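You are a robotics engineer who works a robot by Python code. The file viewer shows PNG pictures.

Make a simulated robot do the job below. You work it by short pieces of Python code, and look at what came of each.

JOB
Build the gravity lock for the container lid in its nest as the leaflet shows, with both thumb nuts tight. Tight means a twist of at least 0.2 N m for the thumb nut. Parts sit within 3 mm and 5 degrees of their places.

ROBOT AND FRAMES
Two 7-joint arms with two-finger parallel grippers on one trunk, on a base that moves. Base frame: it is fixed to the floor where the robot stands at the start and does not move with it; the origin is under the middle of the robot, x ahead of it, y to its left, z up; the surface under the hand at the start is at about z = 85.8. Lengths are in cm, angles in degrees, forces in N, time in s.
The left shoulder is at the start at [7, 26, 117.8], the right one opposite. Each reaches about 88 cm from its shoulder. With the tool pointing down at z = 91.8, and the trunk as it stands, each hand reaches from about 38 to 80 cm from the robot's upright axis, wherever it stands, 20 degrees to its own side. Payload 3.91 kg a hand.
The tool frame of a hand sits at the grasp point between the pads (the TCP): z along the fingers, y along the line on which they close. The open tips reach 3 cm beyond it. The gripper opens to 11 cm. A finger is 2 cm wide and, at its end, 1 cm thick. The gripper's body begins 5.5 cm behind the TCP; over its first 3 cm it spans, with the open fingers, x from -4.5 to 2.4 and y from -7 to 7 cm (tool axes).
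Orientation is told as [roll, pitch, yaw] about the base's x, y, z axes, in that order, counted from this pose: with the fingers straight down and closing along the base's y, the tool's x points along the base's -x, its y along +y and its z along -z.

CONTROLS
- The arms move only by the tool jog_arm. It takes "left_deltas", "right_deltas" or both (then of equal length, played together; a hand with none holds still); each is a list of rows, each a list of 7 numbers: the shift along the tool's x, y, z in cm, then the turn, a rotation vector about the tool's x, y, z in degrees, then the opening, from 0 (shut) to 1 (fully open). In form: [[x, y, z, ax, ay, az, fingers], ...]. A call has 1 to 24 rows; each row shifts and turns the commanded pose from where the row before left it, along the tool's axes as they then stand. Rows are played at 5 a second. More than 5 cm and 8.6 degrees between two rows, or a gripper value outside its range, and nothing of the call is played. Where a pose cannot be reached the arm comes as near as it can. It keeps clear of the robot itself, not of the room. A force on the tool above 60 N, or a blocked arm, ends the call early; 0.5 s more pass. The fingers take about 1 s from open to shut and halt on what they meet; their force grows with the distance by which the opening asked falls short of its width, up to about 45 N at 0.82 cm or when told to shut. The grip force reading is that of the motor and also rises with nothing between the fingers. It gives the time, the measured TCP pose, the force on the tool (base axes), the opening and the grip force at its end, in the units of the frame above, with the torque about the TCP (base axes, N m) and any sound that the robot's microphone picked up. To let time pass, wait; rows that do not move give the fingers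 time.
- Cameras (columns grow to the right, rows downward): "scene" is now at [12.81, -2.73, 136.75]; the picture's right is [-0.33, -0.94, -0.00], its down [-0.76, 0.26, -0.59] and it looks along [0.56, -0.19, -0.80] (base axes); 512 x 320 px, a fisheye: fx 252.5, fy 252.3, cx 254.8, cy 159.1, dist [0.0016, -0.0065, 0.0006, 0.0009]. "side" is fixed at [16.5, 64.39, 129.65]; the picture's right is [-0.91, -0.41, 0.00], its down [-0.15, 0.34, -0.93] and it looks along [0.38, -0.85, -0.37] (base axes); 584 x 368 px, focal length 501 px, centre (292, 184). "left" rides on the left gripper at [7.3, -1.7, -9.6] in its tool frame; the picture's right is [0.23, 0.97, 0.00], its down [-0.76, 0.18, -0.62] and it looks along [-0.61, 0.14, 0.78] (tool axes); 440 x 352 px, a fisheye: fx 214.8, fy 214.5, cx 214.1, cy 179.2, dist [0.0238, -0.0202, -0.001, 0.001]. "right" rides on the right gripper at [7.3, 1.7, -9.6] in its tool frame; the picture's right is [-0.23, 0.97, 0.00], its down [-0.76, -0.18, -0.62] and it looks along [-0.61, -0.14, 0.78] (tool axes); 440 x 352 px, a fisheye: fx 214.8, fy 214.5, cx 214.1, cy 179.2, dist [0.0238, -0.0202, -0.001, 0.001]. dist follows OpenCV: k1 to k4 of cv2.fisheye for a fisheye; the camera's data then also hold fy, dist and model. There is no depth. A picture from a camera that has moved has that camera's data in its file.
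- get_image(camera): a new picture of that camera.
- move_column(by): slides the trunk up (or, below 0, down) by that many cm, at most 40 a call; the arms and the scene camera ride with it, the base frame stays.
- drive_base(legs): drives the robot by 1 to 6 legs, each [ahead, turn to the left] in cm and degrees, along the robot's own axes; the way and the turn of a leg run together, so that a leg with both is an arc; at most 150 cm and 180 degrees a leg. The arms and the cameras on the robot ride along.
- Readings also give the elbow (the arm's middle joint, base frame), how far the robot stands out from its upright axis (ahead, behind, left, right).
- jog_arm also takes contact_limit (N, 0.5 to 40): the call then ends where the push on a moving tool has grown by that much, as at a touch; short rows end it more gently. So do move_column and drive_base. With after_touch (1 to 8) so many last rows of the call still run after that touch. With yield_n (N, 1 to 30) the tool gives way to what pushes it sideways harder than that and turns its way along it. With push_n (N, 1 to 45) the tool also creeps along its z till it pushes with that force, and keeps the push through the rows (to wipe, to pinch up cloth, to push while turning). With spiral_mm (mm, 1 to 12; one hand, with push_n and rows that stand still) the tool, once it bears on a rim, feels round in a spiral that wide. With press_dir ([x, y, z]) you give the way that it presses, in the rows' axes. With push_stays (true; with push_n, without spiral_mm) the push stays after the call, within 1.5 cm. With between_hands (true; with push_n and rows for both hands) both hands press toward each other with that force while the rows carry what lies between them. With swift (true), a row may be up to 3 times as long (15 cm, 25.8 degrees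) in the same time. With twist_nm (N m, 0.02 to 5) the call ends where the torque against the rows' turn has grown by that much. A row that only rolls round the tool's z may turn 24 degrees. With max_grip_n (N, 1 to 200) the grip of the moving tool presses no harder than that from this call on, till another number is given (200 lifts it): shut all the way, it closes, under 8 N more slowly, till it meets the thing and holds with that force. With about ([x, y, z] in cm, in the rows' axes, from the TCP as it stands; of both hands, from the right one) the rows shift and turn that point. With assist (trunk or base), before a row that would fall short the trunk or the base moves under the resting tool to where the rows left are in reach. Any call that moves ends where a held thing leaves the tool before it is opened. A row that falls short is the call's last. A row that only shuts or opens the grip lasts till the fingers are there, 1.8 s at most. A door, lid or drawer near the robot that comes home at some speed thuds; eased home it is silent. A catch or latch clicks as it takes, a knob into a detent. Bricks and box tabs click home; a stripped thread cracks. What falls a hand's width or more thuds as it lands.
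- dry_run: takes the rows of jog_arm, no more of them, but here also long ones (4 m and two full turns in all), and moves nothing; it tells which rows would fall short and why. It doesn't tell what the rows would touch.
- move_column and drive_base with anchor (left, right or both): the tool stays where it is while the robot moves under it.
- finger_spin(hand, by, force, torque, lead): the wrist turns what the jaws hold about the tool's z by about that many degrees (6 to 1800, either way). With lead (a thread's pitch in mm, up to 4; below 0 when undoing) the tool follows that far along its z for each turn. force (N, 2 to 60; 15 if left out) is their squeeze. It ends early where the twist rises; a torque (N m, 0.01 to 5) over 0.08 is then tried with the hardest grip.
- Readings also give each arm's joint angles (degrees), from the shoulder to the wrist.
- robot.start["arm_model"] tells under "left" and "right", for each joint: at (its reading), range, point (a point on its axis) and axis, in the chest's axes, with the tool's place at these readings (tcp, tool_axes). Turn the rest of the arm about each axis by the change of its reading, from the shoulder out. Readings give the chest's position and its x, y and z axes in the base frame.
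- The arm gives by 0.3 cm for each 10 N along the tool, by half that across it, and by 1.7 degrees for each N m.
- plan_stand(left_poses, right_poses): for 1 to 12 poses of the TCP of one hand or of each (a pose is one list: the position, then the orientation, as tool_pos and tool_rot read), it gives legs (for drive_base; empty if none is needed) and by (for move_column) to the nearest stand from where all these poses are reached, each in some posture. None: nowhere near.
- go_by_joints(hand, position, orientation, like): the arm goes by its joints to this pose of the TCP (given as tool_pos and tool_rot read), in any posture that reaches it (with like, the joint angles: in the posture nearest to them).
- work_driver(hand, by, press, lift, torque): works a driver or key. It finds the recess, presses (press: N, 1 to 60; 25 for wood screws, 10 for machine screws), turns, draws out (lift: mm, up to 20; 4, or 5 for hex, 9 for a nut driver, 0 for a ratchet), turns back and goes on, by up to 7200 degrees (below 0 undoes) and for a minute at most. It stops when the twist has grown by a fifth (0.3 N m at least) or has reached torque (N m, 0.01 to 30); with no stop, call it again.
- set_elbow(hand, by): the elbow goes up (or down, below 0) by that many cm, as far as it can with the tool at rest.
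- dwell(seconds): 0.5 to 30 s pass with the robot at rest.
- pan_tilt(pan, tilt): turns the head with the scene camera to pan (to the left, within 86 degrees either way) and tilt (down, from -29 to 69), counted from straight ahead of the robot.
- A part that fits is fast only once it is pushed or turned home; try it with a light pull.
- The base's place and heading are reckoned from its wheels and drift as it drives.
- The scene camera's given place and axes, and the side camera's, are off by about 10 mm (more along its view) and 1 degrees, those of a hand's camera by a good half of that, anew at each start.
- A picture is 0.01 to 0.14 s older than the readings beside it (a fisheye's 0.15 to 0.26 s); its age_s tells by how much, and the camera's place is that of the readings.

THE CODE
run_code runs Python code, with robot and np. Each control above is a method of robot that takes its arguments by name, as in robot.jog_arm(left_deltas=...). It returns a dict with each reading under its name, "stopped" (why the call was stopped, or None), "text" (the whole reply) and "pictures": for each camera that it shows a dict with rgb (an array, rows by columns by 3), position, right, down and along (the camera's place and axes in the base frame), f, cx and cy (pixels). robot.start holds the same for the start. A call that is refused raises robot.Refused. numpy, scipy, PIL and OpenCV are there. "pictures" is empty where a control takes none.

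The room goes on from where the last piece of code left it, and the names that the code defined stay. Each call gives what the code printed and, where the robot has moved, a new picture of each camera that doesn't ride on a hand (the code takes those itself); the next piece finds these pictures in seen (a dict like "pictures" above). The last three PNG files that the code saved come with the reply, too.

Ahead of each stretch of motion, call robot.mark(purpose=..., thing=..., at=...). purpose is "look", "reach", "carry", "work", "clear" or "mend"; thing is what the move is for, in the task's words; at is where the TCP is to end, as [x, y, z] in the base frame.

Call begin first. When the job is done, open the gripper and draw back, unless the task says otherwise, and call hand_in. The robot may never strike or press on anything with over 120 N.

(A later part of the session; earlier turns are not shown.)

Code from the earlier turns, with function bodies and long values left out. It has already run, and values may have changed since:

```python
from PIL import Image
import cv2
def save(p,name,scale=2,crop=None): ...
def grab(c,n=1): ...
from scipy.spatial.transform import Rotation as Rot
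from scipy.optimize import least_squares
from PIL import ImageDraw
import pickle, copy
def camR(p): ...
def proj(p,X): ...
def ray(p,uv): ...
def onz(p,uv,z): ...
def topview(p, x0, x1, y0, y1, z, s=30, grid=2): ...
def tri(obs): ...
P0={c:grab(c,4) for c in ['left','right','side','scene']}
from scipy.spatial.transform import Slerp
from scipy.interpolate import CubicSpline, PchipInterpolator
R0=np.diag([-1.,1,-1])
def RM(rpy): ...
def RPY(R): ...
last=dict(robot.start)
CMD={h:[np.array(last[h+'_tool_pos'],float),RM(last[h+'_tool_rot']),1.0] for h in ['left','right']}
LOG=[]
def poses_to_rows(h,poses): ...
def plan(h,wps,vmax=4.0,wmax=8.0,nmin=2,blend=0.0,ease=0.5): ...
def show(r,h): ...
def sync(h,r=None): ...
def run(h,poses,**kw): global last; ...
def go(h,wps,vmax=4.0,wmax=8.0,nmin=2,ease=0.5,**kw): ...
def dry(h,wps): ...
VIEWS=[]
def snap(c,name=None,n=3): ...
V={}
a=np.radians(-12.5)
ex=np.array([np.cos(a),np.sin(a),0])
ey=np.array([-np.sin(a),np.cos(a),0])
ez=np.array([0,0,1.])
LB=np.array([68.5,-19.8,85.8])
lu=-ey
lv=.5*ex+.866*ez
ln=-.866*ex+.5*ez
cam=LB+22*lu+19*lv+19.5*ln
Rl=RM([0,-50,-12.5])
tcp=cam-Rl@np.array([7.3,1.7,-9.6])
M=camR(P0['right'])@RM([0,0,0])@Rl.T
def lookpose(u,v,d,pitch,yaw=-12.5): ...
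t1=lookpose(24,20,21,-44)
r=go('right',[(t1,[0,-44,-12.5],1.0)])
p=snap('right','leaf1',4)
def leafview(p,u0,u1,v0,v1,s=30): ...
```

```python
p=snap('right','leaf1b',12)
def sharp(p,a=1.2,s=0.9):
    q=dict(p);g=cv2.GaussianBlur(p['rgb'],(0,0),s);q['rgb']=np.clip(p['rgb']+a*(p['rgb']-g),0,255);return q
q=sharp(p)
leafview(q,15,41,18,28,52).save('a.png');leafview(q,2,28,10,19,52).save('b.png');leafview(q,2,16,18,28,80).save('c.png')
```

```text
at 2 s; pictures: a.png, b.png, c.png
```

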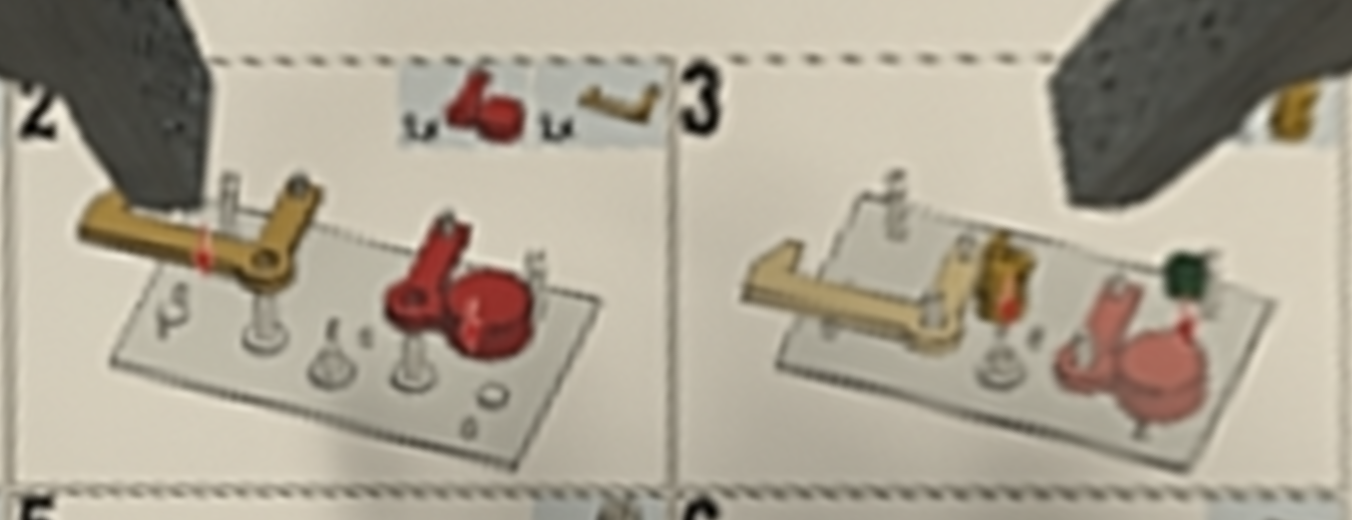

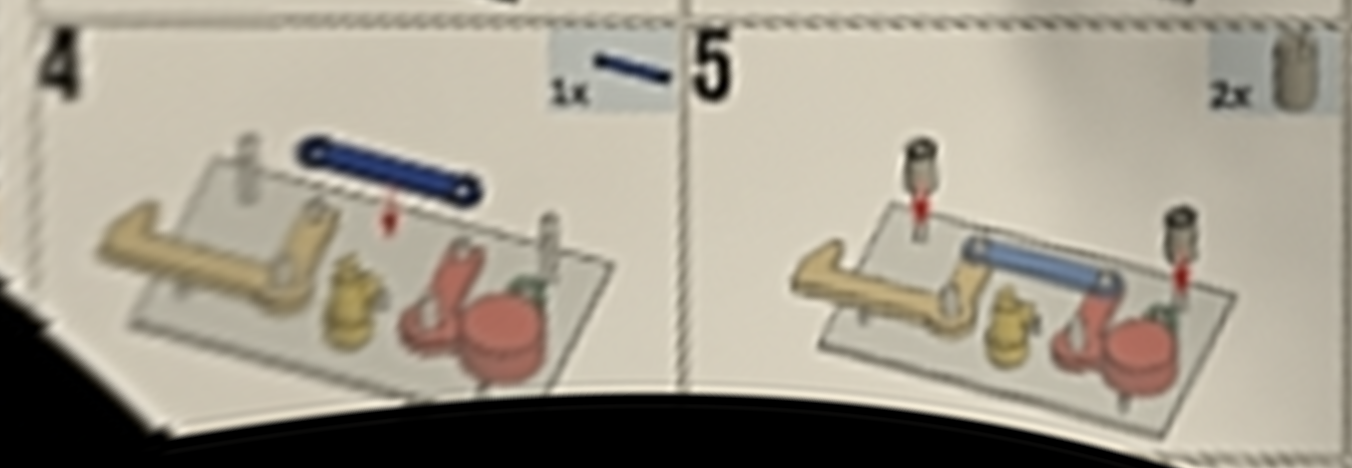

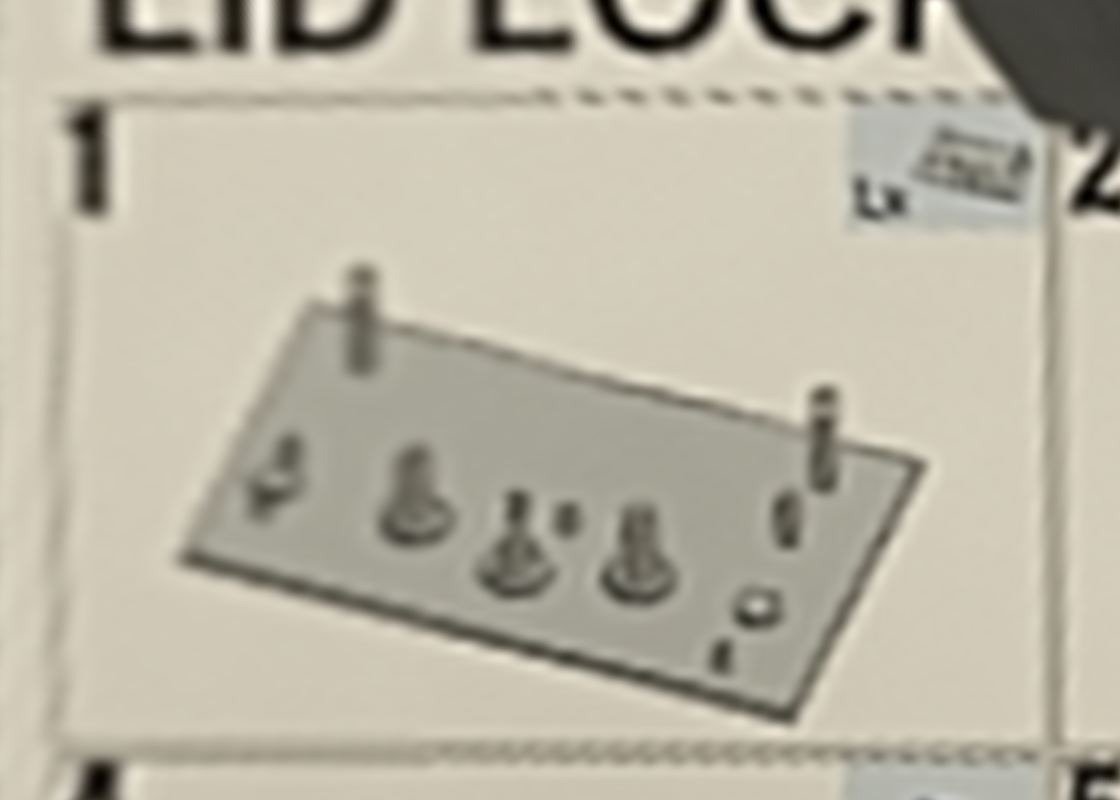

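```python
robot.mark(purpose='clear',thing='leaflet',at=[38,-48,108])
r=go('right',[([38,-48,108],[0,0,5],1.0)])
p=snap('right','ri1',4);save(p,'r.png',2.5)
for yw in (-57,-47,-40):
    dry('left',[([56.5,14.3,100],[0,0,yw+90]),([56.5,14.3,90.5],[0,0,yw+90]),([56,13,97],[0,0,yw+90]),([41,-24.5,97],[0,0,yw]),([41,-24.5,91],[0,0,yw])])
```

```text
t 4.2 stop None | pos [38.03, -47.81, 107.89] rot [0.0, -0.1, 5.0] F [0.1, -0.8, 1.2] T [-0.01, 0.01, 0.01] w 10.99 gf 0.0 q [-13.7, 125.9, 15.6, 120.9, -69.4, 28.7, 130.8] | cmd [ 38. -48. 108.] [0. 0. 5.]
left hand would fall short: row 4, 5 (row 4: the arm would meet the robot's body; short by 18.3 cm and 41.0 degrees; no clear posture reaches the last pose from here; it does with the tool turned by [-25.0, -16.0, 0.0] degrees about the base axes; with assist the robot looks for a place from which the rows are in reach)
left hand would fall short: row 4, 5 (row 4: the arm would meet the robot's body; short by 15.4 cm and 35.0 degrees; no clear posture reaches the last pose from here; it does with the tool turned by [-30.0, 1.0, 0.0] degrees about the base axes; with assist the robot looks for a place from which the rows are in reach)
left hand would fall short: row 4, 5 (row 4: the arm would meet the robot's body; short by 13.6 cm and 31.0 degrees; no clear posture reaches the last pose from here; it does with the tool turned by [-23.0, 19.0, 0.0] degrees about the base axes; with assist the robot looks for a place from which the rows are in reach)
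at 4 s; pictures: scene, side, r.png
```

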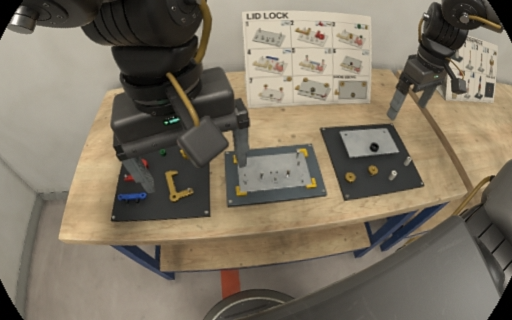

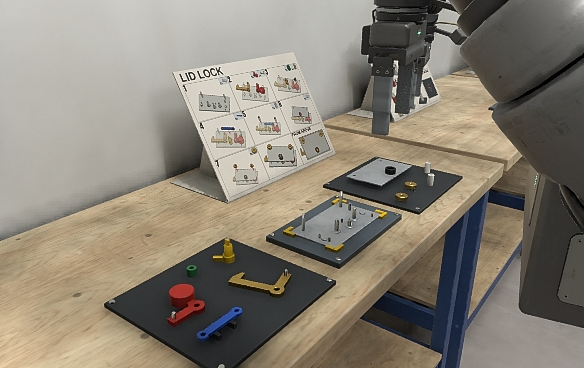

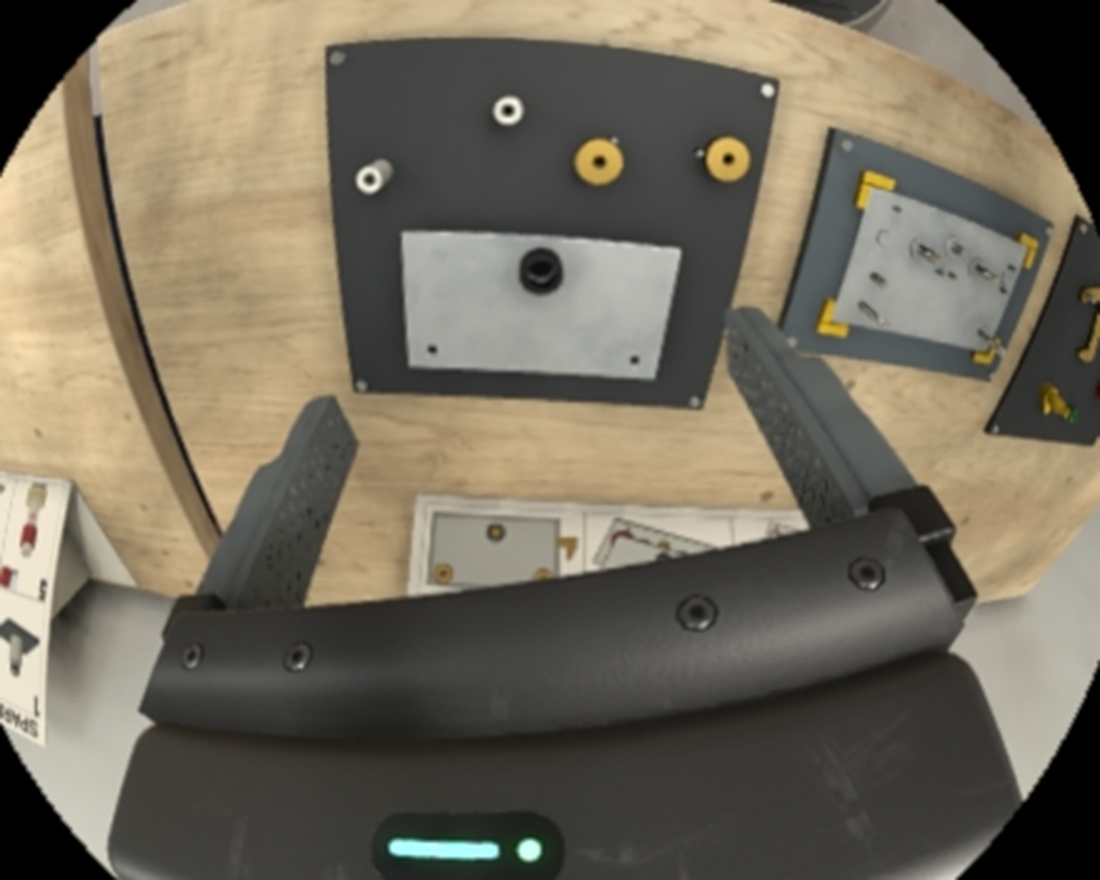

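```python
for yw in (-12,30,77,120,212):
    print(yw,end=' ');dry('left',[([50,5,100],[0,0,max(yw/2,30)]),([48,-5,100],[0,0,max(yw,30)]),([41,-24.5,97],[0,0,yw]),([41,-24.5,91],[0,0,yw])])
for yw in (-57,-12):
    r=robot.plan_stand(left_poses=[[56.5,14.3,90,0,0,yw+90],[41,-25,91,0,0,yw],[41,-25,98,0,0,yw],[47,6,89.5,0,0,3],[43,-13,91,0,0,77],[59,8,90,0,0,0],[48,17,90,0,0,77]],right_poses=[[34,-56,90,0,0,0],[32,-48,90,0,0,0],[49,-12.7,92,0,0,0],[46,-25,92,0,0,0],[36,-36,90,0,0,0]])
    print(r['text'])
AM=robot.start['arm_model']
def fk(h,q):
    m=AM[h];R=np.eye(3);t=np.zeros(3);pts=[]
    for i in range(7):
        ax=np.array(m['axis'][i]);pt=np.array(m['point'][i]);pts.append(R@pt+t)
        Ri=Rot.from_rotvec(ax/np.linalg.norm(ax)*np.radians(q[i]-m['at'][i])).as_matrix()
        t=R@(pt-Ri@pt)+t;R=R@Ri
    return R@np.array(m['tcp'])+t,R@np.array(m['tool_axes']).T,np.array(pts)
for h,c,r in LOG:
    t,R,pts=fk(h,r[h+'_joint angles']);print(t+r['chest position'],RPY(R),r[h+'_tool_pos'],r[h+'_tool_rot'])
for n in ['ri0','leaf1','ri1','le0']:
    p=V[n];R=RM(p['trot']);print(n,R.T@(p['position']-p['tpos']),(camR(p)@R).ravel())
```

```text
-12 left hand would fall short: row 3, 4 (row 3: joint 2, 5 at its end (1 is at the shoulder); short by 9.6 cm and 19.0 degrees; no clear posture reaches the last pose from here; it does with the tool turned by [-29.0, 6.0, 0.0] degrees about the base axes; with assist the robot looks for a place from which the rows are in reach)
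30 left hand would fall short: row 3, 4 (row 3: joint 2, 5 at its end (1 is at the shoulder); short by 9.6 cm and 0.0 degrees; no clear posture reaches the last pose from here; it does with the tool turned by [-26.0, -15.0, 0.0] degrees about the base axes; with assist the robot looks for a place from which the rows are in reach)
77 left hand would fall short: row 3, 4 (row 3: joint 2, 5 at its end (1 is at the shoulder); short by 9.6 cm and 0.0 degrees; no clear posture reaches the last pose from here; it does with the tool turned by [-25.0, -16.0, 0.0] degrees about the base axes; with assist the robot looks for a place from which the rows are in reach)
120 left hand would fall short: row 3, 4 (row 3: joint 2, 5 at its end (1 is at the shoulder); short by 9.9 cm and 0.0 degrees; no clear posture reaches the last pose from here; it does with the tool turned by [-26.0, -15.0, 0.0] degrees about the base axes; with assist the robot looks for a place from which the rows are in reach)
212 left hand would fall short: row 3, 4 (row 3: joint 2, 5 at its end (1 is at the shoulder); short by 9.9 cm and 0.0 degrees; no clear posture reaches the last pose from here; it does with the tool turned by [-25.0, -16.0, 0.0] degrees about the base axes; with assist the robot looks for a place from which the rows are in reach)
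legs: [[0.0, -15.0]]
by: 0.0
legs: [[0.0, -15.0]]
by: 0.0
[ 66.588 -45.855 111.723] [  0.048 -43.893 -12.709] [66.51, -45.83, 111.67] [0.1, -44.0, -12.7]
[ 37.974 -47.899 107.839] [ 0.053 -0.09   4.828] [38.03, -47.81, 107.89] [0.0, -0.1, 5.0]
ri0 [ 7.42  1.66 -9.5 ] [-0.228  0.974  0.    -0.761 -0.178 -0.623 -0.607 -0.143  0.782]
leaf1 [ 7.094  1.629 -9.392] [-0.228  0.974  0.002 -0.763 -0.177 -0.621 -0.604 -0.144  0.784]
ri1 [ 7.341  1.728 -9.523] [-0.229  0.973  0.002 -0.762 -0.178 -0.623 -0.606 -0.144  0.782]
le0 [ 7.333 -1.587 -9.52 ] [ 0.225  0.974 -0.    -0.762  0.176 -0.623 -0.607  0.14   0.782]
at 4 s; pictures: scene, side
```

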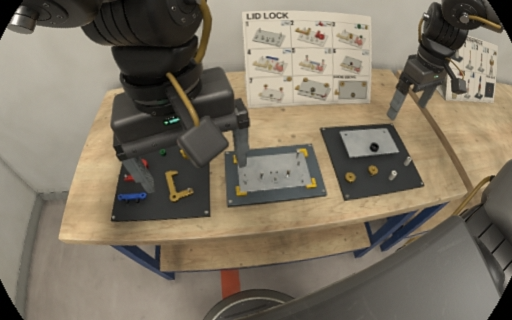

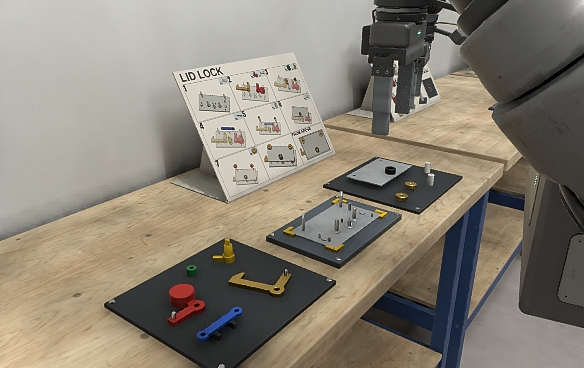

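```python
def Rz(d): return Rot.from_euler('z',d,degrees=True).as_matrix()
def ik(h,pos,rpy,head,cz=117.7,q0=None):
    m=AM[h];rg=np.array(m['range']);q0=np.array(m['at'] if q0 is None else q0)
    P_=Rz(-head)@(np.array(pos,float)-[0,0,cz]);R_=Rz(-head)@RM(rpy)
    def f(q):
        t,R,_=fk(h,q);mg=np.minimum(q-rg[:,0],rg[:,1]-q)[:6]
        return np.r_[(t-P_)*10,Rot.from_matrix(R@R_.T).as_rotvec(degrees=True)*10,np.exp(-mg/12),(q-q0)[:6]*0.001]
    s=least_squares(f,q0,max_nfev=60);q=s.x
    return q.round(0),np.minimum(q-rg[:,0],rg[:,1]-q)[:6].min().round(0),np.abs(s.fun[:6]).max().round(2)
import time
t0=time.time()
for head in (-15,-22,-28):
    print('head',head)
    for pos,yw in [([41,-25,91],-50),([41,-25,96],-50),([56.5,14.3,90],40),([48,17,90],77)]:
        print(' L',pos,ik('left',pos,[0,0,yw],head))
    for pos,yw in [([49,-12.7,92],0),([34,-56,90],0)]:
        print(' R',pos,ik('right',pos,[0,0,yw],head))
print(time.time()-t0)
```

```text
head -15
 L [41, -25, 91] (array([ 102.,  -22., -109.,   72.,  -70.,   18., -210.]), np.float64(1.0), np.float64(0.01))
 L [41, -25, 96] (array([ 110.,  -22., -109.,   74.,  -69.,   25., -208.]), np.float64(1.0), np.float64(0.01))
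 L [56.5, 14.3, 90] (array([ 109.,   35., -125.,  107.,  -63.,    8., -146.]), np.float64(21.0), np.float64(0.0))
 L [48, 17, 90] (array([ 111.,   41., -125.,  128.,  -64.,    0.,  -96.]), np.float64(16.0), np.float64(0.0))
 R [49, -12.7, 92] (array([-84., 180.,  83.,  86., -83.,   6., 161.]), np.float64(-33.0), np.float64(3.33))
 R [34, -56, 90] (array([-54., 133.,  23., 107., -48.,  13., 125.]), np.float64(12.0), np.float64(0.0))
head -22
 L [41, -25, 91] (array([ 105.,  -14., -113.,   83.,  -65.,   18., -200.]), np.float64(9.0), np.float64(0.0))
 L [41, -25, 96] (array([ 112.,  -14., -113.,   85.,  -64.,   24., -198.]), np.float64(9.0), np.float64(0.0))
 L [56.5, 14.3, 90] (array([ 111.,   46., -126.,  114.,  -65.,    5., -143.]), np.float64(19.0), np.float64(0.0))
 L [48, 17, 90] (array([ 113.,   51., -128.,  134.,  -66.,   -2.,  -93.]), np.float64(10.0), np.float64(0.0))
 R [49, -12.7, 92] (array([-86., 188.,  85.,  77., -85.,   5., 153.]), np.float64(-41.0), np.float64(12.54))
 R [34, -56, 90] (array([-61., 141.,  32., 100., -49.,  16., 124.]), np.float64(5.0), np.float64(0.01))
head -28
 L [41, -25, 91] (array([ 107.,   -7., -116.,   92.,  -61.,   16., -193.]), np.float64(16.0), np.float64(0.0))
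 L [41, -25, 96] (array([ 114.,   -7., -116.,   93.,  -60.,   22., -191.]), np.float64(16.0), np.float64(0.0))
 L [56.5, 14.3, 90] (array([ 114.,   56., -128.,  120.,  -68.,    3., -142.]), np.float64(16.0), np.float64(0.0))
 L [48, 17, 90] (array([ 116.,   61., -130.,  139.,  -69.,   -4.,  -91.]), np.float64(5.0), np.float64(0.01))
 R [49, -12.7, 92] (array([-86., 193.,  86.,  74., -85.,   5., 149.]), np.float64(-46.0), np.float64(28.97))
 R [34, -56, 90] (array([-67., 148.,  41.,  93., -53.,  18., 121.]), np.float64(-1.0), np.float64(0.02))
0.7256250381469727
at 4 s; pictures: none, as the robot has not moved
```

```python
for head in (10,5,0,-10,-25):
    for cz in (107.7,117.7,130,141):
        print(head,cz,' R',ik('right',[49,-12.7,93],[0,0,20],head,cz),ik('right',[34,-56,90],[0,0,0],head,cz))
qm=[110,10,-115,90,-60,10,140]
for head in (-15,-25):
  for pos in ([49,-12.7,93],[46,-25,93],[34,-56,90],[32,-48,90],[36,-36,90],[41,-47,91]):
    print(head,pos,ik('right',pos,[0,0,0],head,q0=qm))
dry('right',[([46,-25,98],[0,0,20]),([46,-25,92],[0,0,20])])
```

```text
10 107.7  R (array([-58., 150.,  68., 119., -73.,  21., 167.]), np.float64(-3.0), np.float64(0.02)) (array([ 20., 125., -43., 122., -58.,  18., 118.]), np.float64(22.0), np.float64(0.0))
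10 117.7  R (array([-67., 152.,  58., 119., -63.,   8., 168.]), np.float64(-5.0), np.float64(0.03)) (array([ 12., 116., -50., 120., -47.,   6., 118.]), np.float64(24.0), np.float64(0.0))
10 130  R (array([-77., 159.,  44., 112., -47.,  -3., 164.]), np.float64(-12.0), np.float64(0.09)) (array([-16., 104., -40., 111., -33.,  -4., 115.]), np.float64(33.0), np.float64(0.0))
10 141  R (array([-88., 166.,  32., 100., -32.,  -6., 162.]), np.float64(-22.0), np.float64(0.51)) (array([-17.,  81., -29.,  95., -45., -12., 101.]), np.float64(39.0), np.float64(0.0))
5 107.7  R (array([-63., 155.,  74., 113., -76.,  21., 162.]), np.float64(-8.0), np.float64(0.05)) (array([  7., 123., -28., 120., -57.,  19., 121.]), np.float64(24.0), np.float64(0.0))
5 117.7  R (array([-71., 157.,  64., 113., -67.,   9., 164.]), np.float64(-10.0), np.float64(0.07)) (array([ -5., 114., -30., 119., -49.,   6., 120.]), np.float64(25.0), np.float64(0.0))
5 130  R (array([-80., 163.,  50., 107., -52.,  -1., 161.]), np.float64(-16.0), np.float64(0.18)) (array([-34.,  98.,  -7., 109., -49.,  -6., 113.]), np.float64(32.0), np.float64(0.0))
5 141  R (array([-90., 170.,  37.,  95., -37.,  -4., 158.]), np.float64(-24.0), np.float64(0.73)) (array([-84., 120.,  -0.,  96.,  -5.,  -3., 126.]), np.float64(-18.0), np.float64(0.48))
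0 107.7  R (array([-66., 161.,  78., 107., -80.,  21., 157.]), np.float64(-14.0), np.float64(0.13)) (array([ -7., 123., -12., 118., -57.,  20., 122.]), np.float64(24.0), np.float64(0.0))
0 117.7  R (array([-75., 163.,  70., 107., -71.,  10., 159.]), np.float64(-16.0), np.float64(0.16)) (array([-22., 115.,  -9., 116., -51.,   7., 122.]), np.float64(28.0), np.float64(0.0))
0 130  R (array([-84., 167.,  56., 101., -57.,   0., 156.]), np.float64(-20.0), np.float64(0.36)) (array([-56., 116.,   1., 108., -31.,  -1., 121.]), np.float64(10.0), np.float64(0.0))
0 141  R (array([-93., 173.,  43.,  89., -43.,  -2., 153.]), np.float64(-27.0), np.float64(1.12)) (array([-85., 130.,   0.,  94.,  -4.,  -1., 130.]), np.float64(-19.0), np.float64(0.47))
-10 107.7  R (array([-71., 174.,  84.,  92., -85.,  19., 146.]), np.float64(-27.0), np.float64(1.13)) (array([-32., 127.,  17., 112., -60.,  21., 123.]), np.float64(20.0), np.float64(0.0))
-10 117.7  R (array([-81., 174.,  80.,  93., -80.,   8., 147.]), np.float64(-27.0), np.float64(1.16)) (array([-47., 126.,  17., 110., -49.,  11., 124.]), np.float64(19.0), np.float64(0.0))
-10 130  R (array([-90., 177.,  67.,  87., -67.,   1., 144.]), np.float64(-30.0), np.float64(1.82)) (array([-67., 136.,   6., 103., -21.,   5., 129.]), np.float64(-1.0), np.float64(0.02))
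-10 141  R (array([-98., 182.,  54.,  76., -54.,  -0., 140.]), np.float64(-35.0), np.float64(4.14)) (array([-87., 146.,   1.,  89.,  -3.,   4., 135.]), np.float64(-21.0), np.float64(0.48))
-25 107.7  R (array([-70., 191.,  85.,  77., -85.,  21., 132.]), np.float64(-44.0), np.float64(19.96)) (array([-56., 142.,  46.,  97., -66.,  24., 118.]), np.float64(5.0), np.float64(0.01))
-25 117.7  R (array([-85., 191.,  86.,  75., -85.,   6., 131.]), np.float64(-44.0), np.float64(19.73)) (array([-64., 145.,  36.,  97., -50.,  17., 122.]), np.float64(2.0), np.float64(0.01))
-25 130  R (array([-98., 191.,  80.,  69., -79.,  -4., 125.]), np.float64(-44.0), np.float64(22.26)) (array([-76., 153.,  23.,  89., -29.,  13., 127.]), np.float64(-10.0), np.float64(0.07))
-25 141  R (array([-105.,  193.,   69.,   61.,  -66.,   -5.,  121.]), np.float64(-46.0), np.float64(30.66)) (array([-90., 162.,  11.,  76., -11.,  14., 134.]), np.float64(-24.0), np.float64(0.75))
-15 [49, -12.7, 93] (array([ 110.,   -4., -119.,   90.,  -60.,   20.,  170.]), np.float64(19.0), np.float64(0.0))
-15 [46, -25, 93] (array([ 112.,   13., -122.,  103.,  -59.,   15.,  163.]), np.float64(25.0), np.float64(0.0))
-15 [34, -56, 90] (array([ 113.,   58., -129.,  104.,  -69.,    7.,  119.]), np.float64(15.0), np.float64(0.0))
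-15 [32, -48, 90] (array([ 113.,   54., -128.,  120.,  -67.,    3.,  137.]), np.float64(17.0), np.float64(0.0))
-15 [36, -36, 90] (array([ 110.,   35., -124.,  123.,  -62.,    2.,  159.]), np.float64(21.0), np.float64(0.0))
-15 [41, -47, 91] (array([ 111.,   42., -127.,  103.,  -65.,   10.,  133.]), np.float64(19.0), np.float64(0.0))
-25 [49, -12.7, 93] (array([ 107.,  -17., -114.,   75.,  -66.,   23.,  158.]), np.float64(6.0), np.float64(0.0))
-25 [46, -25, 93] (array([ 110.,   -0., -121.,   91.,  -59.,   20.,  156.]), np.float64(23.0), np.float64(0.0))
-25 [34, -56, 90] (array([ 108.,   41., -126.,   95.,  -65.,   12.,  117.]), np.float64(19.0), np.float64(0.0))
-25 [32, -48, 90] (array([ 110.,   38., -125.,  111.,  -64.,    7.,  134.]), np.float64(20.0), np.float64(0.0))
-25 [36, -36, 90] (array([ 109.,   21., -123.,  113.,  -60.,    7.,  153.]), np.float64(24.0), np.float64(0.0))
-25 [41, -47, 91] (array([ 108.,   26., -125.,   91.,  -63.,   15.,  129.]), np.float64(21.0), np.float64(0.0))
every row is in reach
at 4 s; pictures: scene, side
```

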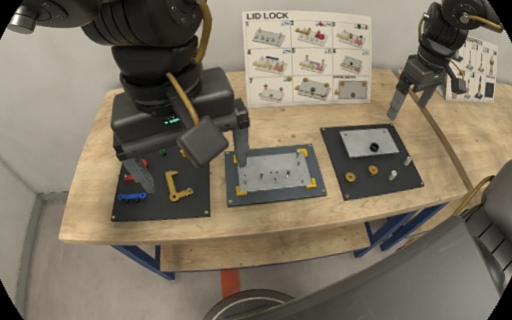

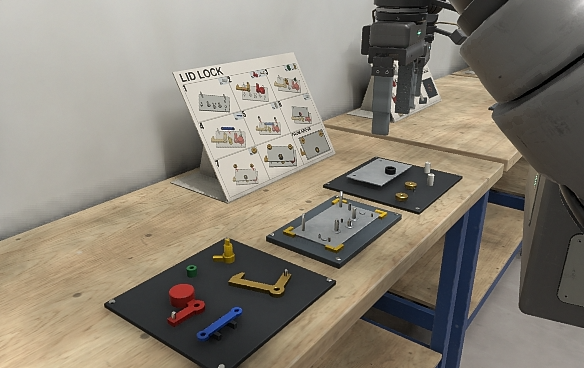

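```python
robot.mark(purpose='reach',thing='weight lever',at=[54,18,100])
r=robot.drive_base(legs=[[0,-22]]);last=r
print(r['text'])
sync('left');sync('right')
p=snap('left','le1',4);save(p,'l.png',2.5)
p=snap('right','ri2',4);save(p,'r.png',2)
dry('left',[([54,18,100],[0,0,77]),([54,18,89.5],[0,0,77]),([54,17,96],[0,0,77]),([44.7,-21.5,96],[0,0,-12.5]),([44.7,-21.5,90.5],[0,0,-12.5]),([44,-25,91],[0,0,-12.5])])
```

```text
t: 5.9
left_tool_pos: [28.86, -13.09, 115.03]
left_tool_rot: [0.0, -0.1, -21.6]
left_force: [-0.2, 0.9, 0.7]
left_ft_torque: [-0.01, 0.03, -0.02]
left_grip_width: 11.0
left_grasp_force: 0.1
left_joint angles: [134.7, 0.6, -87.2, 117.4, -68.1, 40.1, -143.9]
left_elbow: [40.24, 8.88, 144.53]
right_tool_pos: [17.77, -58.35, 107.91]
right_tool_rot: [0.0, 0.0, -16.7]
right_force: [1.0, 0.1, -0.5]
right_ft_torque: [0.0, 0.01, -0.04]
right_grip_width: 10.99
right_grasp_force: 0.0
right_joint angles: [-13.7, 126.0, 15.6, 120.9, -69.4, 28.8, 130.7]
right_elbow: [-6.51, -58.18, 139.4]
trunk travel left (down, up): [-68.8, 25.2]
robot x, y, heading: [0.26, 0.43, -21.8]
stands out: [43.4, 28.4, 32.3, 64.5]
chest position: [0.15, 0.05, 117.82]
chest axes: [[0.9297, -0.3683, -0.0005], [0.3683, 0.9297, -0.0007], [0.0008, 0.0005, 1.0]]
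head pan, tilt: [-19.1, 53.6]
every row is in reach
at 6 s; pictures: scene, side, l.png, r.png
```

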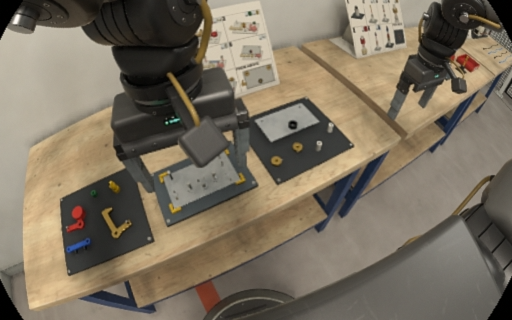

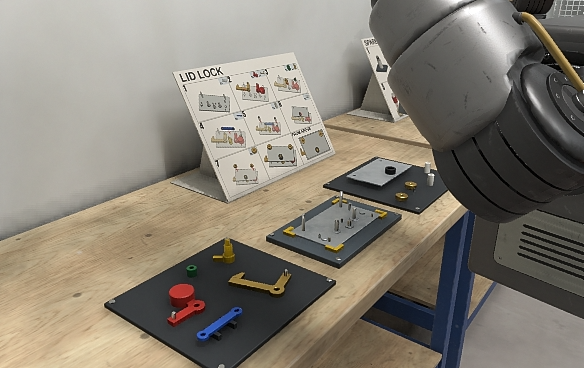

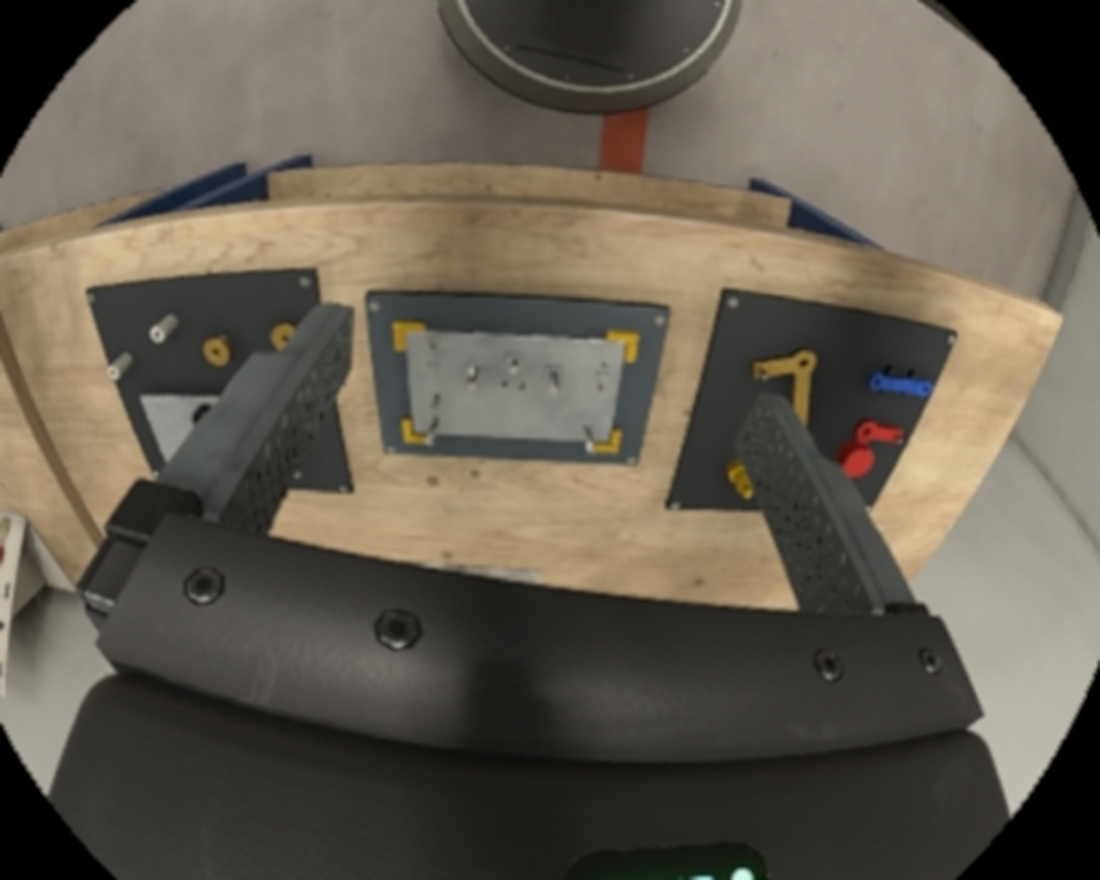

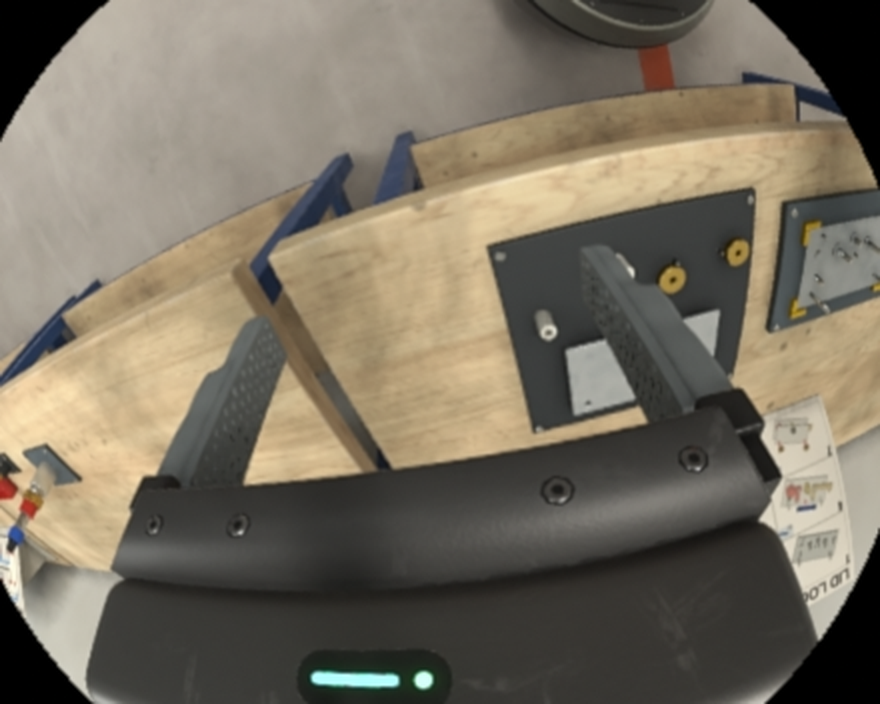

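```python
snap('scene','sc1',4)
robot.mark(purpose='reach',thing='weight lever',at=[54,18,89.5])
r=go('left',[([41,-3,104],[0,0,16],0.65)],ease=0.3)
p=snap('left','le2',4);save(p,'a.png',2.5)
r=go('left',[([53.3,17.3,97.5],[0,0,76],0.3)])
p=snap('left','le3',4);save(p,'b.png',2.5)
```

```text
t 7.7 stop None | pos [40.86, -3.1, 104.09] rot [0.1, 0.3, 16.2] F [0.2, 0.5, -0.2] T [0.02, -0.01, 0.02] w 7.19 gf 0.0 q [120.8, 19.5, -101.0, 129.1, -70.8, 22.5, -121.6] | cmd [ 41.  -3. 104.] [ 0.  0. 16.]
t 10.0 stop None | pos [53.13, 17.18, 97.5] rot [0.1, -0.2, 76.3] F [-0.9, 0.5, -0.4] T [0.0, -0.02, -0.03] w 3.28 gf 0.1 q [121.5, 51.8, -122.4, 124.4, -73.9, 11.9, -103.4] | cmd [53.3 17.3 97.5] [ 0.  0. 76.]
at 10 s; pictures: scene, side, a.png, b.png
```

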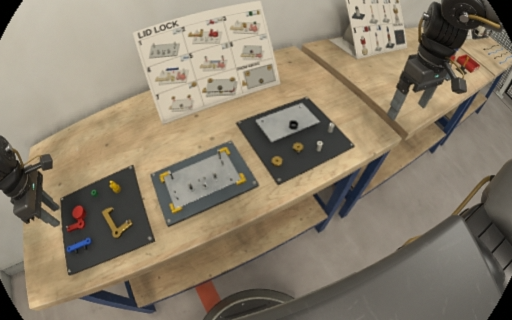

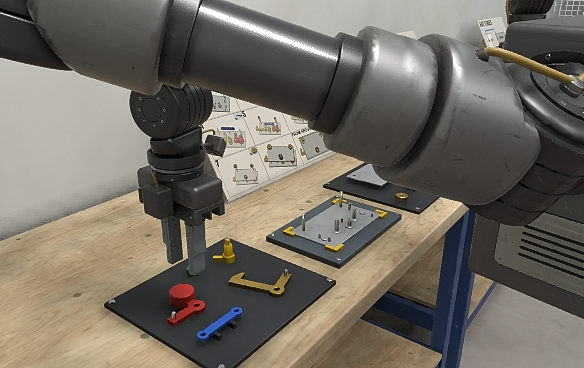

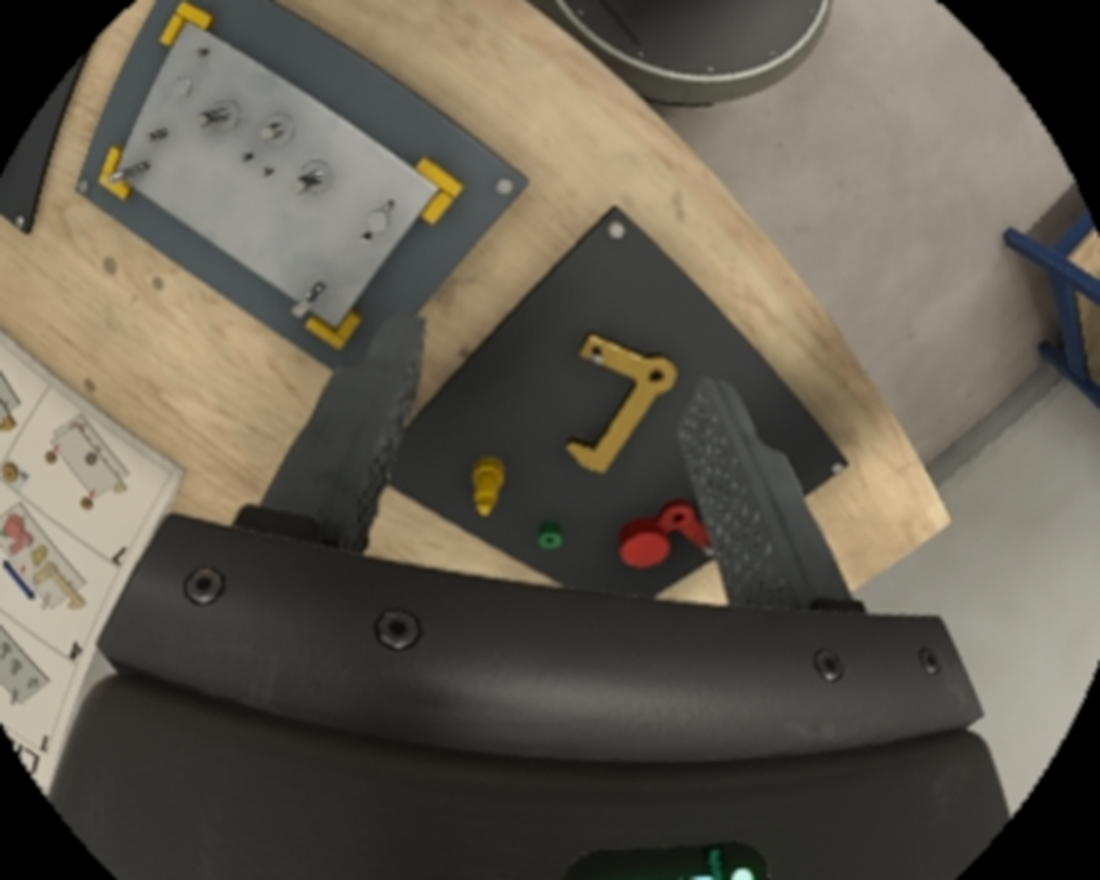

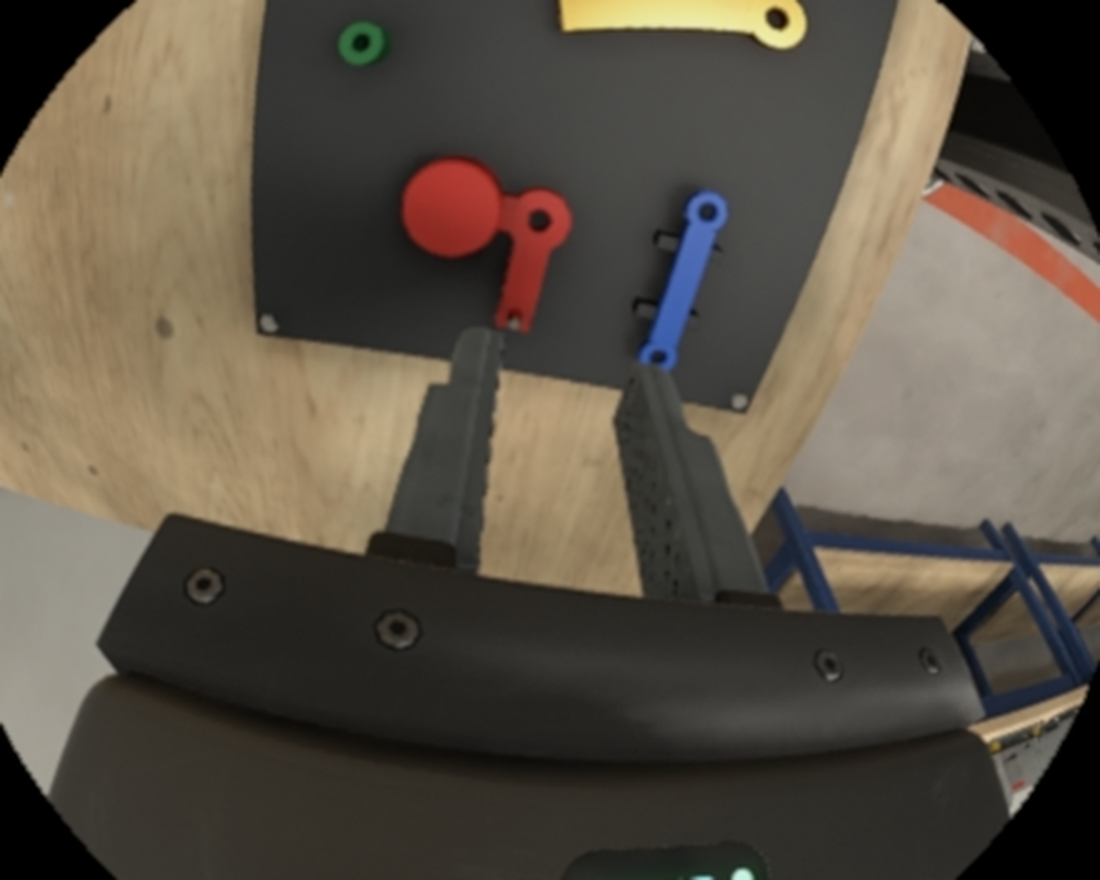

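```python
OBS={}
def add(v,d,s=2.5,o=(0,0),sig=0.5):
    for k,uv in d.items(): OBS[(v,k)]=(np.array(uv)/s+np.array(o)-.5,sig)
add('le0',dict(A=(545,288),B=(446,486),E=(463,283),F=(206,190),G=(186,339),H=(406,421),I=(156,150),L=(138,369),hk=(610,375),rd=(665,470),gr=(574,505),wt=(647,499),l1=(685,421)))
add('le1',dict(A=(732,302),B=(675,505),D=(951,340),E=(659,321),F=(374,307),G=(391,450),H=(632,461),I=(304,282),J=(92,298),L=(343,488),hk=(805,360),rd=(866,429),wt=(859,462),l1=(880,383),l2=(925,388),k1=(432,481),k2=(475,473)))
add('le2',dict(A=(616,230),D=(838,468),E=(504,186),G=(83,187),L=(20,221),hk=(656,375),rd=(678,517),gr=(549,540),wt=(644,548),k1=(110,265),k2=(157,283)))
add('le3',dict(C=(268,323),D=(739,401),hk=(778,18),rd=(539,219),gr=(360,42),wt=(451,208),l1=(707,212),l2=(658,357)))
add('ri0',dict(A=(983,135),B=(918,380),F=(625,89),E=(930,142),G=(615,302),H=(890,317),I=(524,55),J=(166,120),K=(238,387),L=(531,376),hk=(1035,207),gr=(1020,356),k1=(655,355),k2=(711,343)))
add('ri1',dict(A=(1083,228),B=(995,429),F=(846,146),G=(791,342),I=(767,90),J=(337,58),K=(361,385),L=(695,401)))
add('ri2',dict(I=(750,199),J=(500,257),K=(538,429),F=(794,212),G=(776,326)),2)
add('si0',dict(A=(1171,275),C=(85,383),D=(632,707),hk=(909,319),rd=(507,401),gr=(484,213),wt=(433,330),l1=(708,428),l2=(539,546)),5,(95,225))
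add('si0',dict(E=(500,683),H=(103,537),F=(851,414),G=(489,309),I=(976,379),k1=(320,339),k2=(279,386)),6,(255,145))
OLD={'le0','ri0','ri1','sc0','leaf1','leaf1b'}
MOUNT={c:np.zeros(6) for c in['left','right','side','scene']};VD={};BO=np.zeros(3);PTS={}
def corr(p,m,d,bo):
    q=dict(p);R=camR(p);pos=np.array(p['position'])+R.T@m[:3]+d[:3]
    R=Rot.from_rotvec(np.radians(m[3:6])).as_matrix()@R@Rot.from_rotvec(np.radians(d[3:])).as_matrix().T
    if p['name'] in OLD: Z=Rz(bo[2]);pos=Z@pos+[bo[0],bo[1],0];R=R@Z.T
    q['position']=pos;q['right'],q['down'],q['along']=R;q['cx']=p['cx']-CO.get(p['cam'],0);q['cy']=p['cy']-CO.get(p['cam'],0);return q
CO={'side':.5}
def C(n): return corr(V[n],MOUNT[V[n]['cam']],VD.get(n,np.zeros(6)),BO)
from scipy.sparse import lil_matrix
def ba(extra=None,verbose=True):
    global BO
    vs=sorted({v for v,k in OBS});ks=sorted({k for v,k in OBS});ks=[k for k in ks if sum(1 for v in vs if (v,k) in OBS)>1]
    for k in ks:
        if k not in PTS: PTS[k]=tri([(C(v),OBS[(v,k)][0]) for v in vs if (v,k) in OBS])[0]
    cs=list(MOUNT);x0=np.concatenate([MOUNT[c] for c in cs]+[BO]+[VD.get(v,np.zeros(6)) for v in vs]+[PTS[k] for k in ks])
    idx={v:[i for i,k in enumerate(ks) if (v,k) in OBS] for v in vs}
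    uv={v:np.array([OBS[(v,ks[i])][0] for i in idx[v]]) for v in vs};sg={v:np.array([OBS[(v,ks[i])][1] for i in idx[v]])[:,None] for v in vs}
    def un(x): return dict(zip(cs,x[:24].reshape(4,6))),x[24:27],dict(zip(vs,x[27:27+6*len(vs)].reshape(-1,6))),x[27+6*len(vs):].reshape(-1,3)
    def f(x):
        m,bo,vd,X=un(x);out=[];cams={}
        for v in vs:
            q=cams[v]=corr(V[v],m[V[v]['cam']],vd[v],bo)
            if len(idx[v]): out.append(((proj(q,X[idx[v]])-uv[v])/sg[v]).ravel())
            out.append(vd[v]/[.07,.07,.07,.1,.1,.1])
        for c in cs: out.append(m[c]/(.5 if c in('left','right') else 1.0))
        out.append(bo/[.4,.4,.6])
        if extra: out.append(extra(cams,dict(zip(ks,X)),m))
        return np.concatenate(out)
    s=least_squares(f,x0,loss='soft_l1',f_scale=2,max_nfev=15)
    m,BO,vd,X=un(s.x);MOUNT.update(m);VD.update(vd);PTS.update(dict(zip(ks,X)))
    sd=np.sqrt(np.diag(np.linalg.pinv(s.jac.T@s.jac)));ms,_,_,Xs=un(sd)
    if verbose:
        print('cost',s.cost,len(s.fun),'BO',BO)
        for c in cs:print(c,MOUNT[c],ms[c])
        for v in vs:print(v,VD[v],'rms',np.sqrt(((proj(C(v),X[idx[v]])-uv[v])**2).mean()).round(2) if len(idx[v]) else None)
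        for i,k in enumerate(ks):print(k,X[i],Xs[i])
def flat(cams,X,m):
    o=[]
    for g in(['A','B','C','D','I','J','K','L'],['E','F','G','H'],['k1','k2']):
        z=np.array([X[k][2] for k in g]);o.append((z-z.mean())/.04)
    o.append([(X['k1'][2]-85.8)/.15])
    return np.concatenate(o)
t0=time.time();ba(flat);print(time.time()-t0)
```

```text
cost 35.94056114220835 274 BO [ 0.108 -0.068  0.395]
left [-0.308  0.324 -0.007 -0.235  0.649  0.045] [0.183 0.18  0.187 0.193 0.217 0.211]
right [ 0.485  0.17  -0.771  0.553 -0.178 -0.555] [0.3   0.281 0.238 0.256 0.206 0.217]
side [ 0.235 -0.291  0.592 -0.092  0.415  0.604] [0.332 0.374 0.395 0.213 0.281 0.22 ]
scene [0. 0. 0. 0. 0. 0.] [1. 1. 1. 1. 1. 1.]
le0 [-0.003 -0.004  0.024 -0.015 -0.027  0.01 ] rms 0.27
le1 [-0.017 -0.013  0.031  0.01  -0.025 -0.077] rms 0.37
le2 [ 0.034  0.017 -0.044 -0.051  0.003  0.09 ] rms 0.26
le3 [-0.014 -0.013 -0.008 -0.027  0.031 -0.033] rms 0.17
ri0 [-0.049  0.005  0.003 -0.028  0.069  0.008] rms 0.28
ri1 [ 0.056 -0.003  0.049  0.055 -0.129 -0.039] rms 0.18
ri2 [-0.005  0.014 -0.039  0.005  0.025  0.02 ] rms 0.36
si0 [ 0.    -0.003  0.    -0.002  0.003  0.006] rms 0.24
A [39.085  0.136 86.634] [0.128 0.132 0.173]
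B [60.631 -4.52  86.642] [0.232 0.204 0.174]
C [65.595 19.021 86.644] [0.235 0.2   0.173]
D [44.08  23.593 86.648] [0.134 0.143 0.174]
E [39.839 -5.913 87.026] [0.145 0.148 0.171]
F [ 35.268 -27.507  87.017] [0.205 0.21  0.17 ]
G [ 49.081 -30.514  87.016] [0.24  0.239 0.169]
H [53.665 -8.881 87.025] [0.2   0.188 0.17 ]
I [ 32.084 -32.765  86.662] [0.222 0.225 0.172]
J [ 27.078 -56.374  86.644] [0.309 0.311 0.174]
K [ 48.575 -61.051  86.632] [0.363 0.363 0.175]
L [ 53.595 -37.443  86.641] [0.28  0.274 0.173]
gr [59.328  7.946 87.783] [0.201 0.169 0.184]
hk [44.9    6.76  87.212] [0.136 0.126 0.181]
k1 [ 54.535 -28.174  85.728] [0.254 0.248 0.147]
k2 [ 54.283 -23.811  85.727] [0.24  0.233 0.155]
l1 [47.294 14.528 87.816] [0.14  0.131 0.185]
l2 [48.606 20.697 87.779] [0.148 0.146 0.184]
rd [53.44  15.145 87.158] [0.168 0.149 0.183]
wt [56.516 14.349 88.161] [0.183 0.158 0.182]
0.7422726154327393
at 10 s; pictures: none, as the robot has not moved
```

```python
def zoom(p,box,s=10,pts=None,lines=None,gamma=1.0,tick=5):
    x0,y0,x1,y1=[int(round(b)) for b in box]
    rgb=255*(np.clip(p['rgb'],0,255)/255)**gamma
    im=Image.fromarray(rgb.astype(np.uint8)).crop((x0,y0,x1,y1)).resize(((x1-x0)*s,(y1-y0)*s),Image.BICUBIC);d=ImageDraw.Draw(im)
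    T=lambda q:((q[0]-x0+.5)*s,(q[1]-y0+.5)*s)
    for x in range(x0,x1):
        if x%tick==0:
            u=T((x,0))[0];d.line([u,0,u,6],fill=(0,255,255))
            if x%(2*tick)==0:d.text((u-8,7),str(x),fill=(0,255,255))
    for y in range(y0,y1):
        if y%tick==0:
            v=T((0,y))[1];d.line([0,v,6,v],fill=(0,255,255))
            if y%(2*tick)==0:d.text((8,v-5),str(y),fill=(0,255,255))
    for q in (pts if pts is not None else []):
        u,v=T(q);d.line([u-5,v,u+5,v],fill=(255,0,255));d.line([u,v-5,u,v+5],fill=(255,0,255))
    for L in (lines or []): d.line([T(q) for q in L],fill=(0,255,0))
    return im
def hcat(ims):
    W=sum(i.width for i in ims);H=max(i.height for i in ims);o=Image.new('RGB',(W,H));x=0
    for i in ims:o.paste(i,(x,0));x+=i.width
    return o
def vcat(ims):
    W=max(i.width for i in ims);H=sum(i.height for i in ims);o=Image.new('RGB',(W,H));y=0
    for i in ims:o.paste(i,(0,y));y+=i.height
    return o
for n in ['le0','le1','le2','le3','ri0','leaf1','ri1','ri2']:
    p=V[n];R=RM(p['trot']);Rc=p['cmd'][1];print(n,R.T@(p['position']-p['tpos']),Rc.T@(p['position']-p['cmd'][0]),(camR(p)@R).ravel())
NOMR={'left':np.array([[.2277,.9737,0],[-.7616,.1781,-.6231],[-.6067,.1419,.7822]]),'right':np.array([[-.2277,.9737,0],[-.7616,-.1781,-.6231],[-.6067,-.1419,.7822]])}
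NOMP={'left':np.array([7.3,-1.68,-9.56]),'right':np.array([7.3,1.68,-9.56])}
def toolpose(p):
    R=camR(p).T@NOMR[p['cam']];u,_,vt=np.linalg.svd(R);R=u@vt
    return np.array(p['position'])-R@NOMP[p['cam']],R
def CT(n):
    p=dict(V[n]);p['position']=NOMP[p['cam']];p['right'],p['down'],p['along']=NOMR[p['cam']];p['name']=''
    return corr(p,MOUNT[p['cam']],np.zeros(6),BO)
def fingerlines(n):
    c=CT(n);w=V[n]['w']/2;L=[]
    for s in(-1,1):
        L.append(proj(c,[[1,s*w,3],[1,s*(w+1),3],[-1,s*(w+1),3],[-1,s*w,3],[1,s*w,3],[1,s*w,0],[-1,s*w,0],[-1,s*w,3]]))
    return L
hcat([zoom(V['le1'],(90,110,155,190),10,lines=fingerlines('le1'),gamma=.7),zoom(V['le1'],(280,145,345,225),10,lines=fingerlines('le1'),gamma=.7)]).save('a.png')
hcat([zoom(V['le3'],(155,120,220,200),10,lines=fingerlines('le3'),gamma=.7),zoom(V['le3'],(230,135,295,215),10,lines=fingerlines('le3'),gamma=.7)]).save('b.png')
hcat([zoom(V['leaf1b'],(90,150,155,230),10,lines=fingerlines('leaf1b'),gamma=.7),zoom(V['leaf1b'],(280,110,345,190),10,lines=fingerlines('leaf1b'),gamma=.7)]).save('c.png')
```

```text
le0 [ 7.333 -1.587 -9.52 ] [ 7.333 -1.587 -9.52 ] [ 0.225  0.974 -0.    -0.762  0.176 -0.623 -0.607  0.14   0.782]
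le1 [ 7.282 -1.642 -9.463] [ 7.282 -1.642 -9.463] [ 0.228  0.974  0.    -0.762  0.179 -0.622 -0.606  0.142  0.783]
le2 [ 7.252 -1.473 -9.545] [ 7.359 -1.573 -9.67 ] [ 0.23   0.973  0.    -0.76   0.18  -0.624 -0.608  0.144  0.781]
le3 [ 7.046 -1.555 -9.427] [ 7.228 -1.472 -9.4  ] [ 0.227  0.974  0.    -0.762  0.178 -0.623 -0.607  0.141  0.782]
ri0 [ 7.42  1.66 -9.5 ] [ 7.42  1.66 -9.5 ] [-0.228  0.974  0.    -0.761 -0.178 -0.623 -0.607 -0.143  0.782]
leaf1 [ 7.094  1.629 -9.392] [ 7.201  1.51  -9.337] [-0.228  0.974  0.002 -0.763 -0.177 -0.621 -0.604 -0.144  0.784]
ri1 [ 7.341  1.728 -9.523] [ 7.311  1.914 -9.4  ] [-0.229  0.973  0.002 -0.762 -0.178 -0.623 -0.606 -0.144  0.782]
ri2 [ 7.311  1.576 -9.71 ] [ 7.311  1.576 -9.71 ] [-0.228  0.974 -0.002 -0.762 -0.18  -0.622 -0.606 -0.141  0.783]
at 10 s; pictures: a.png, b.png, c.png
```

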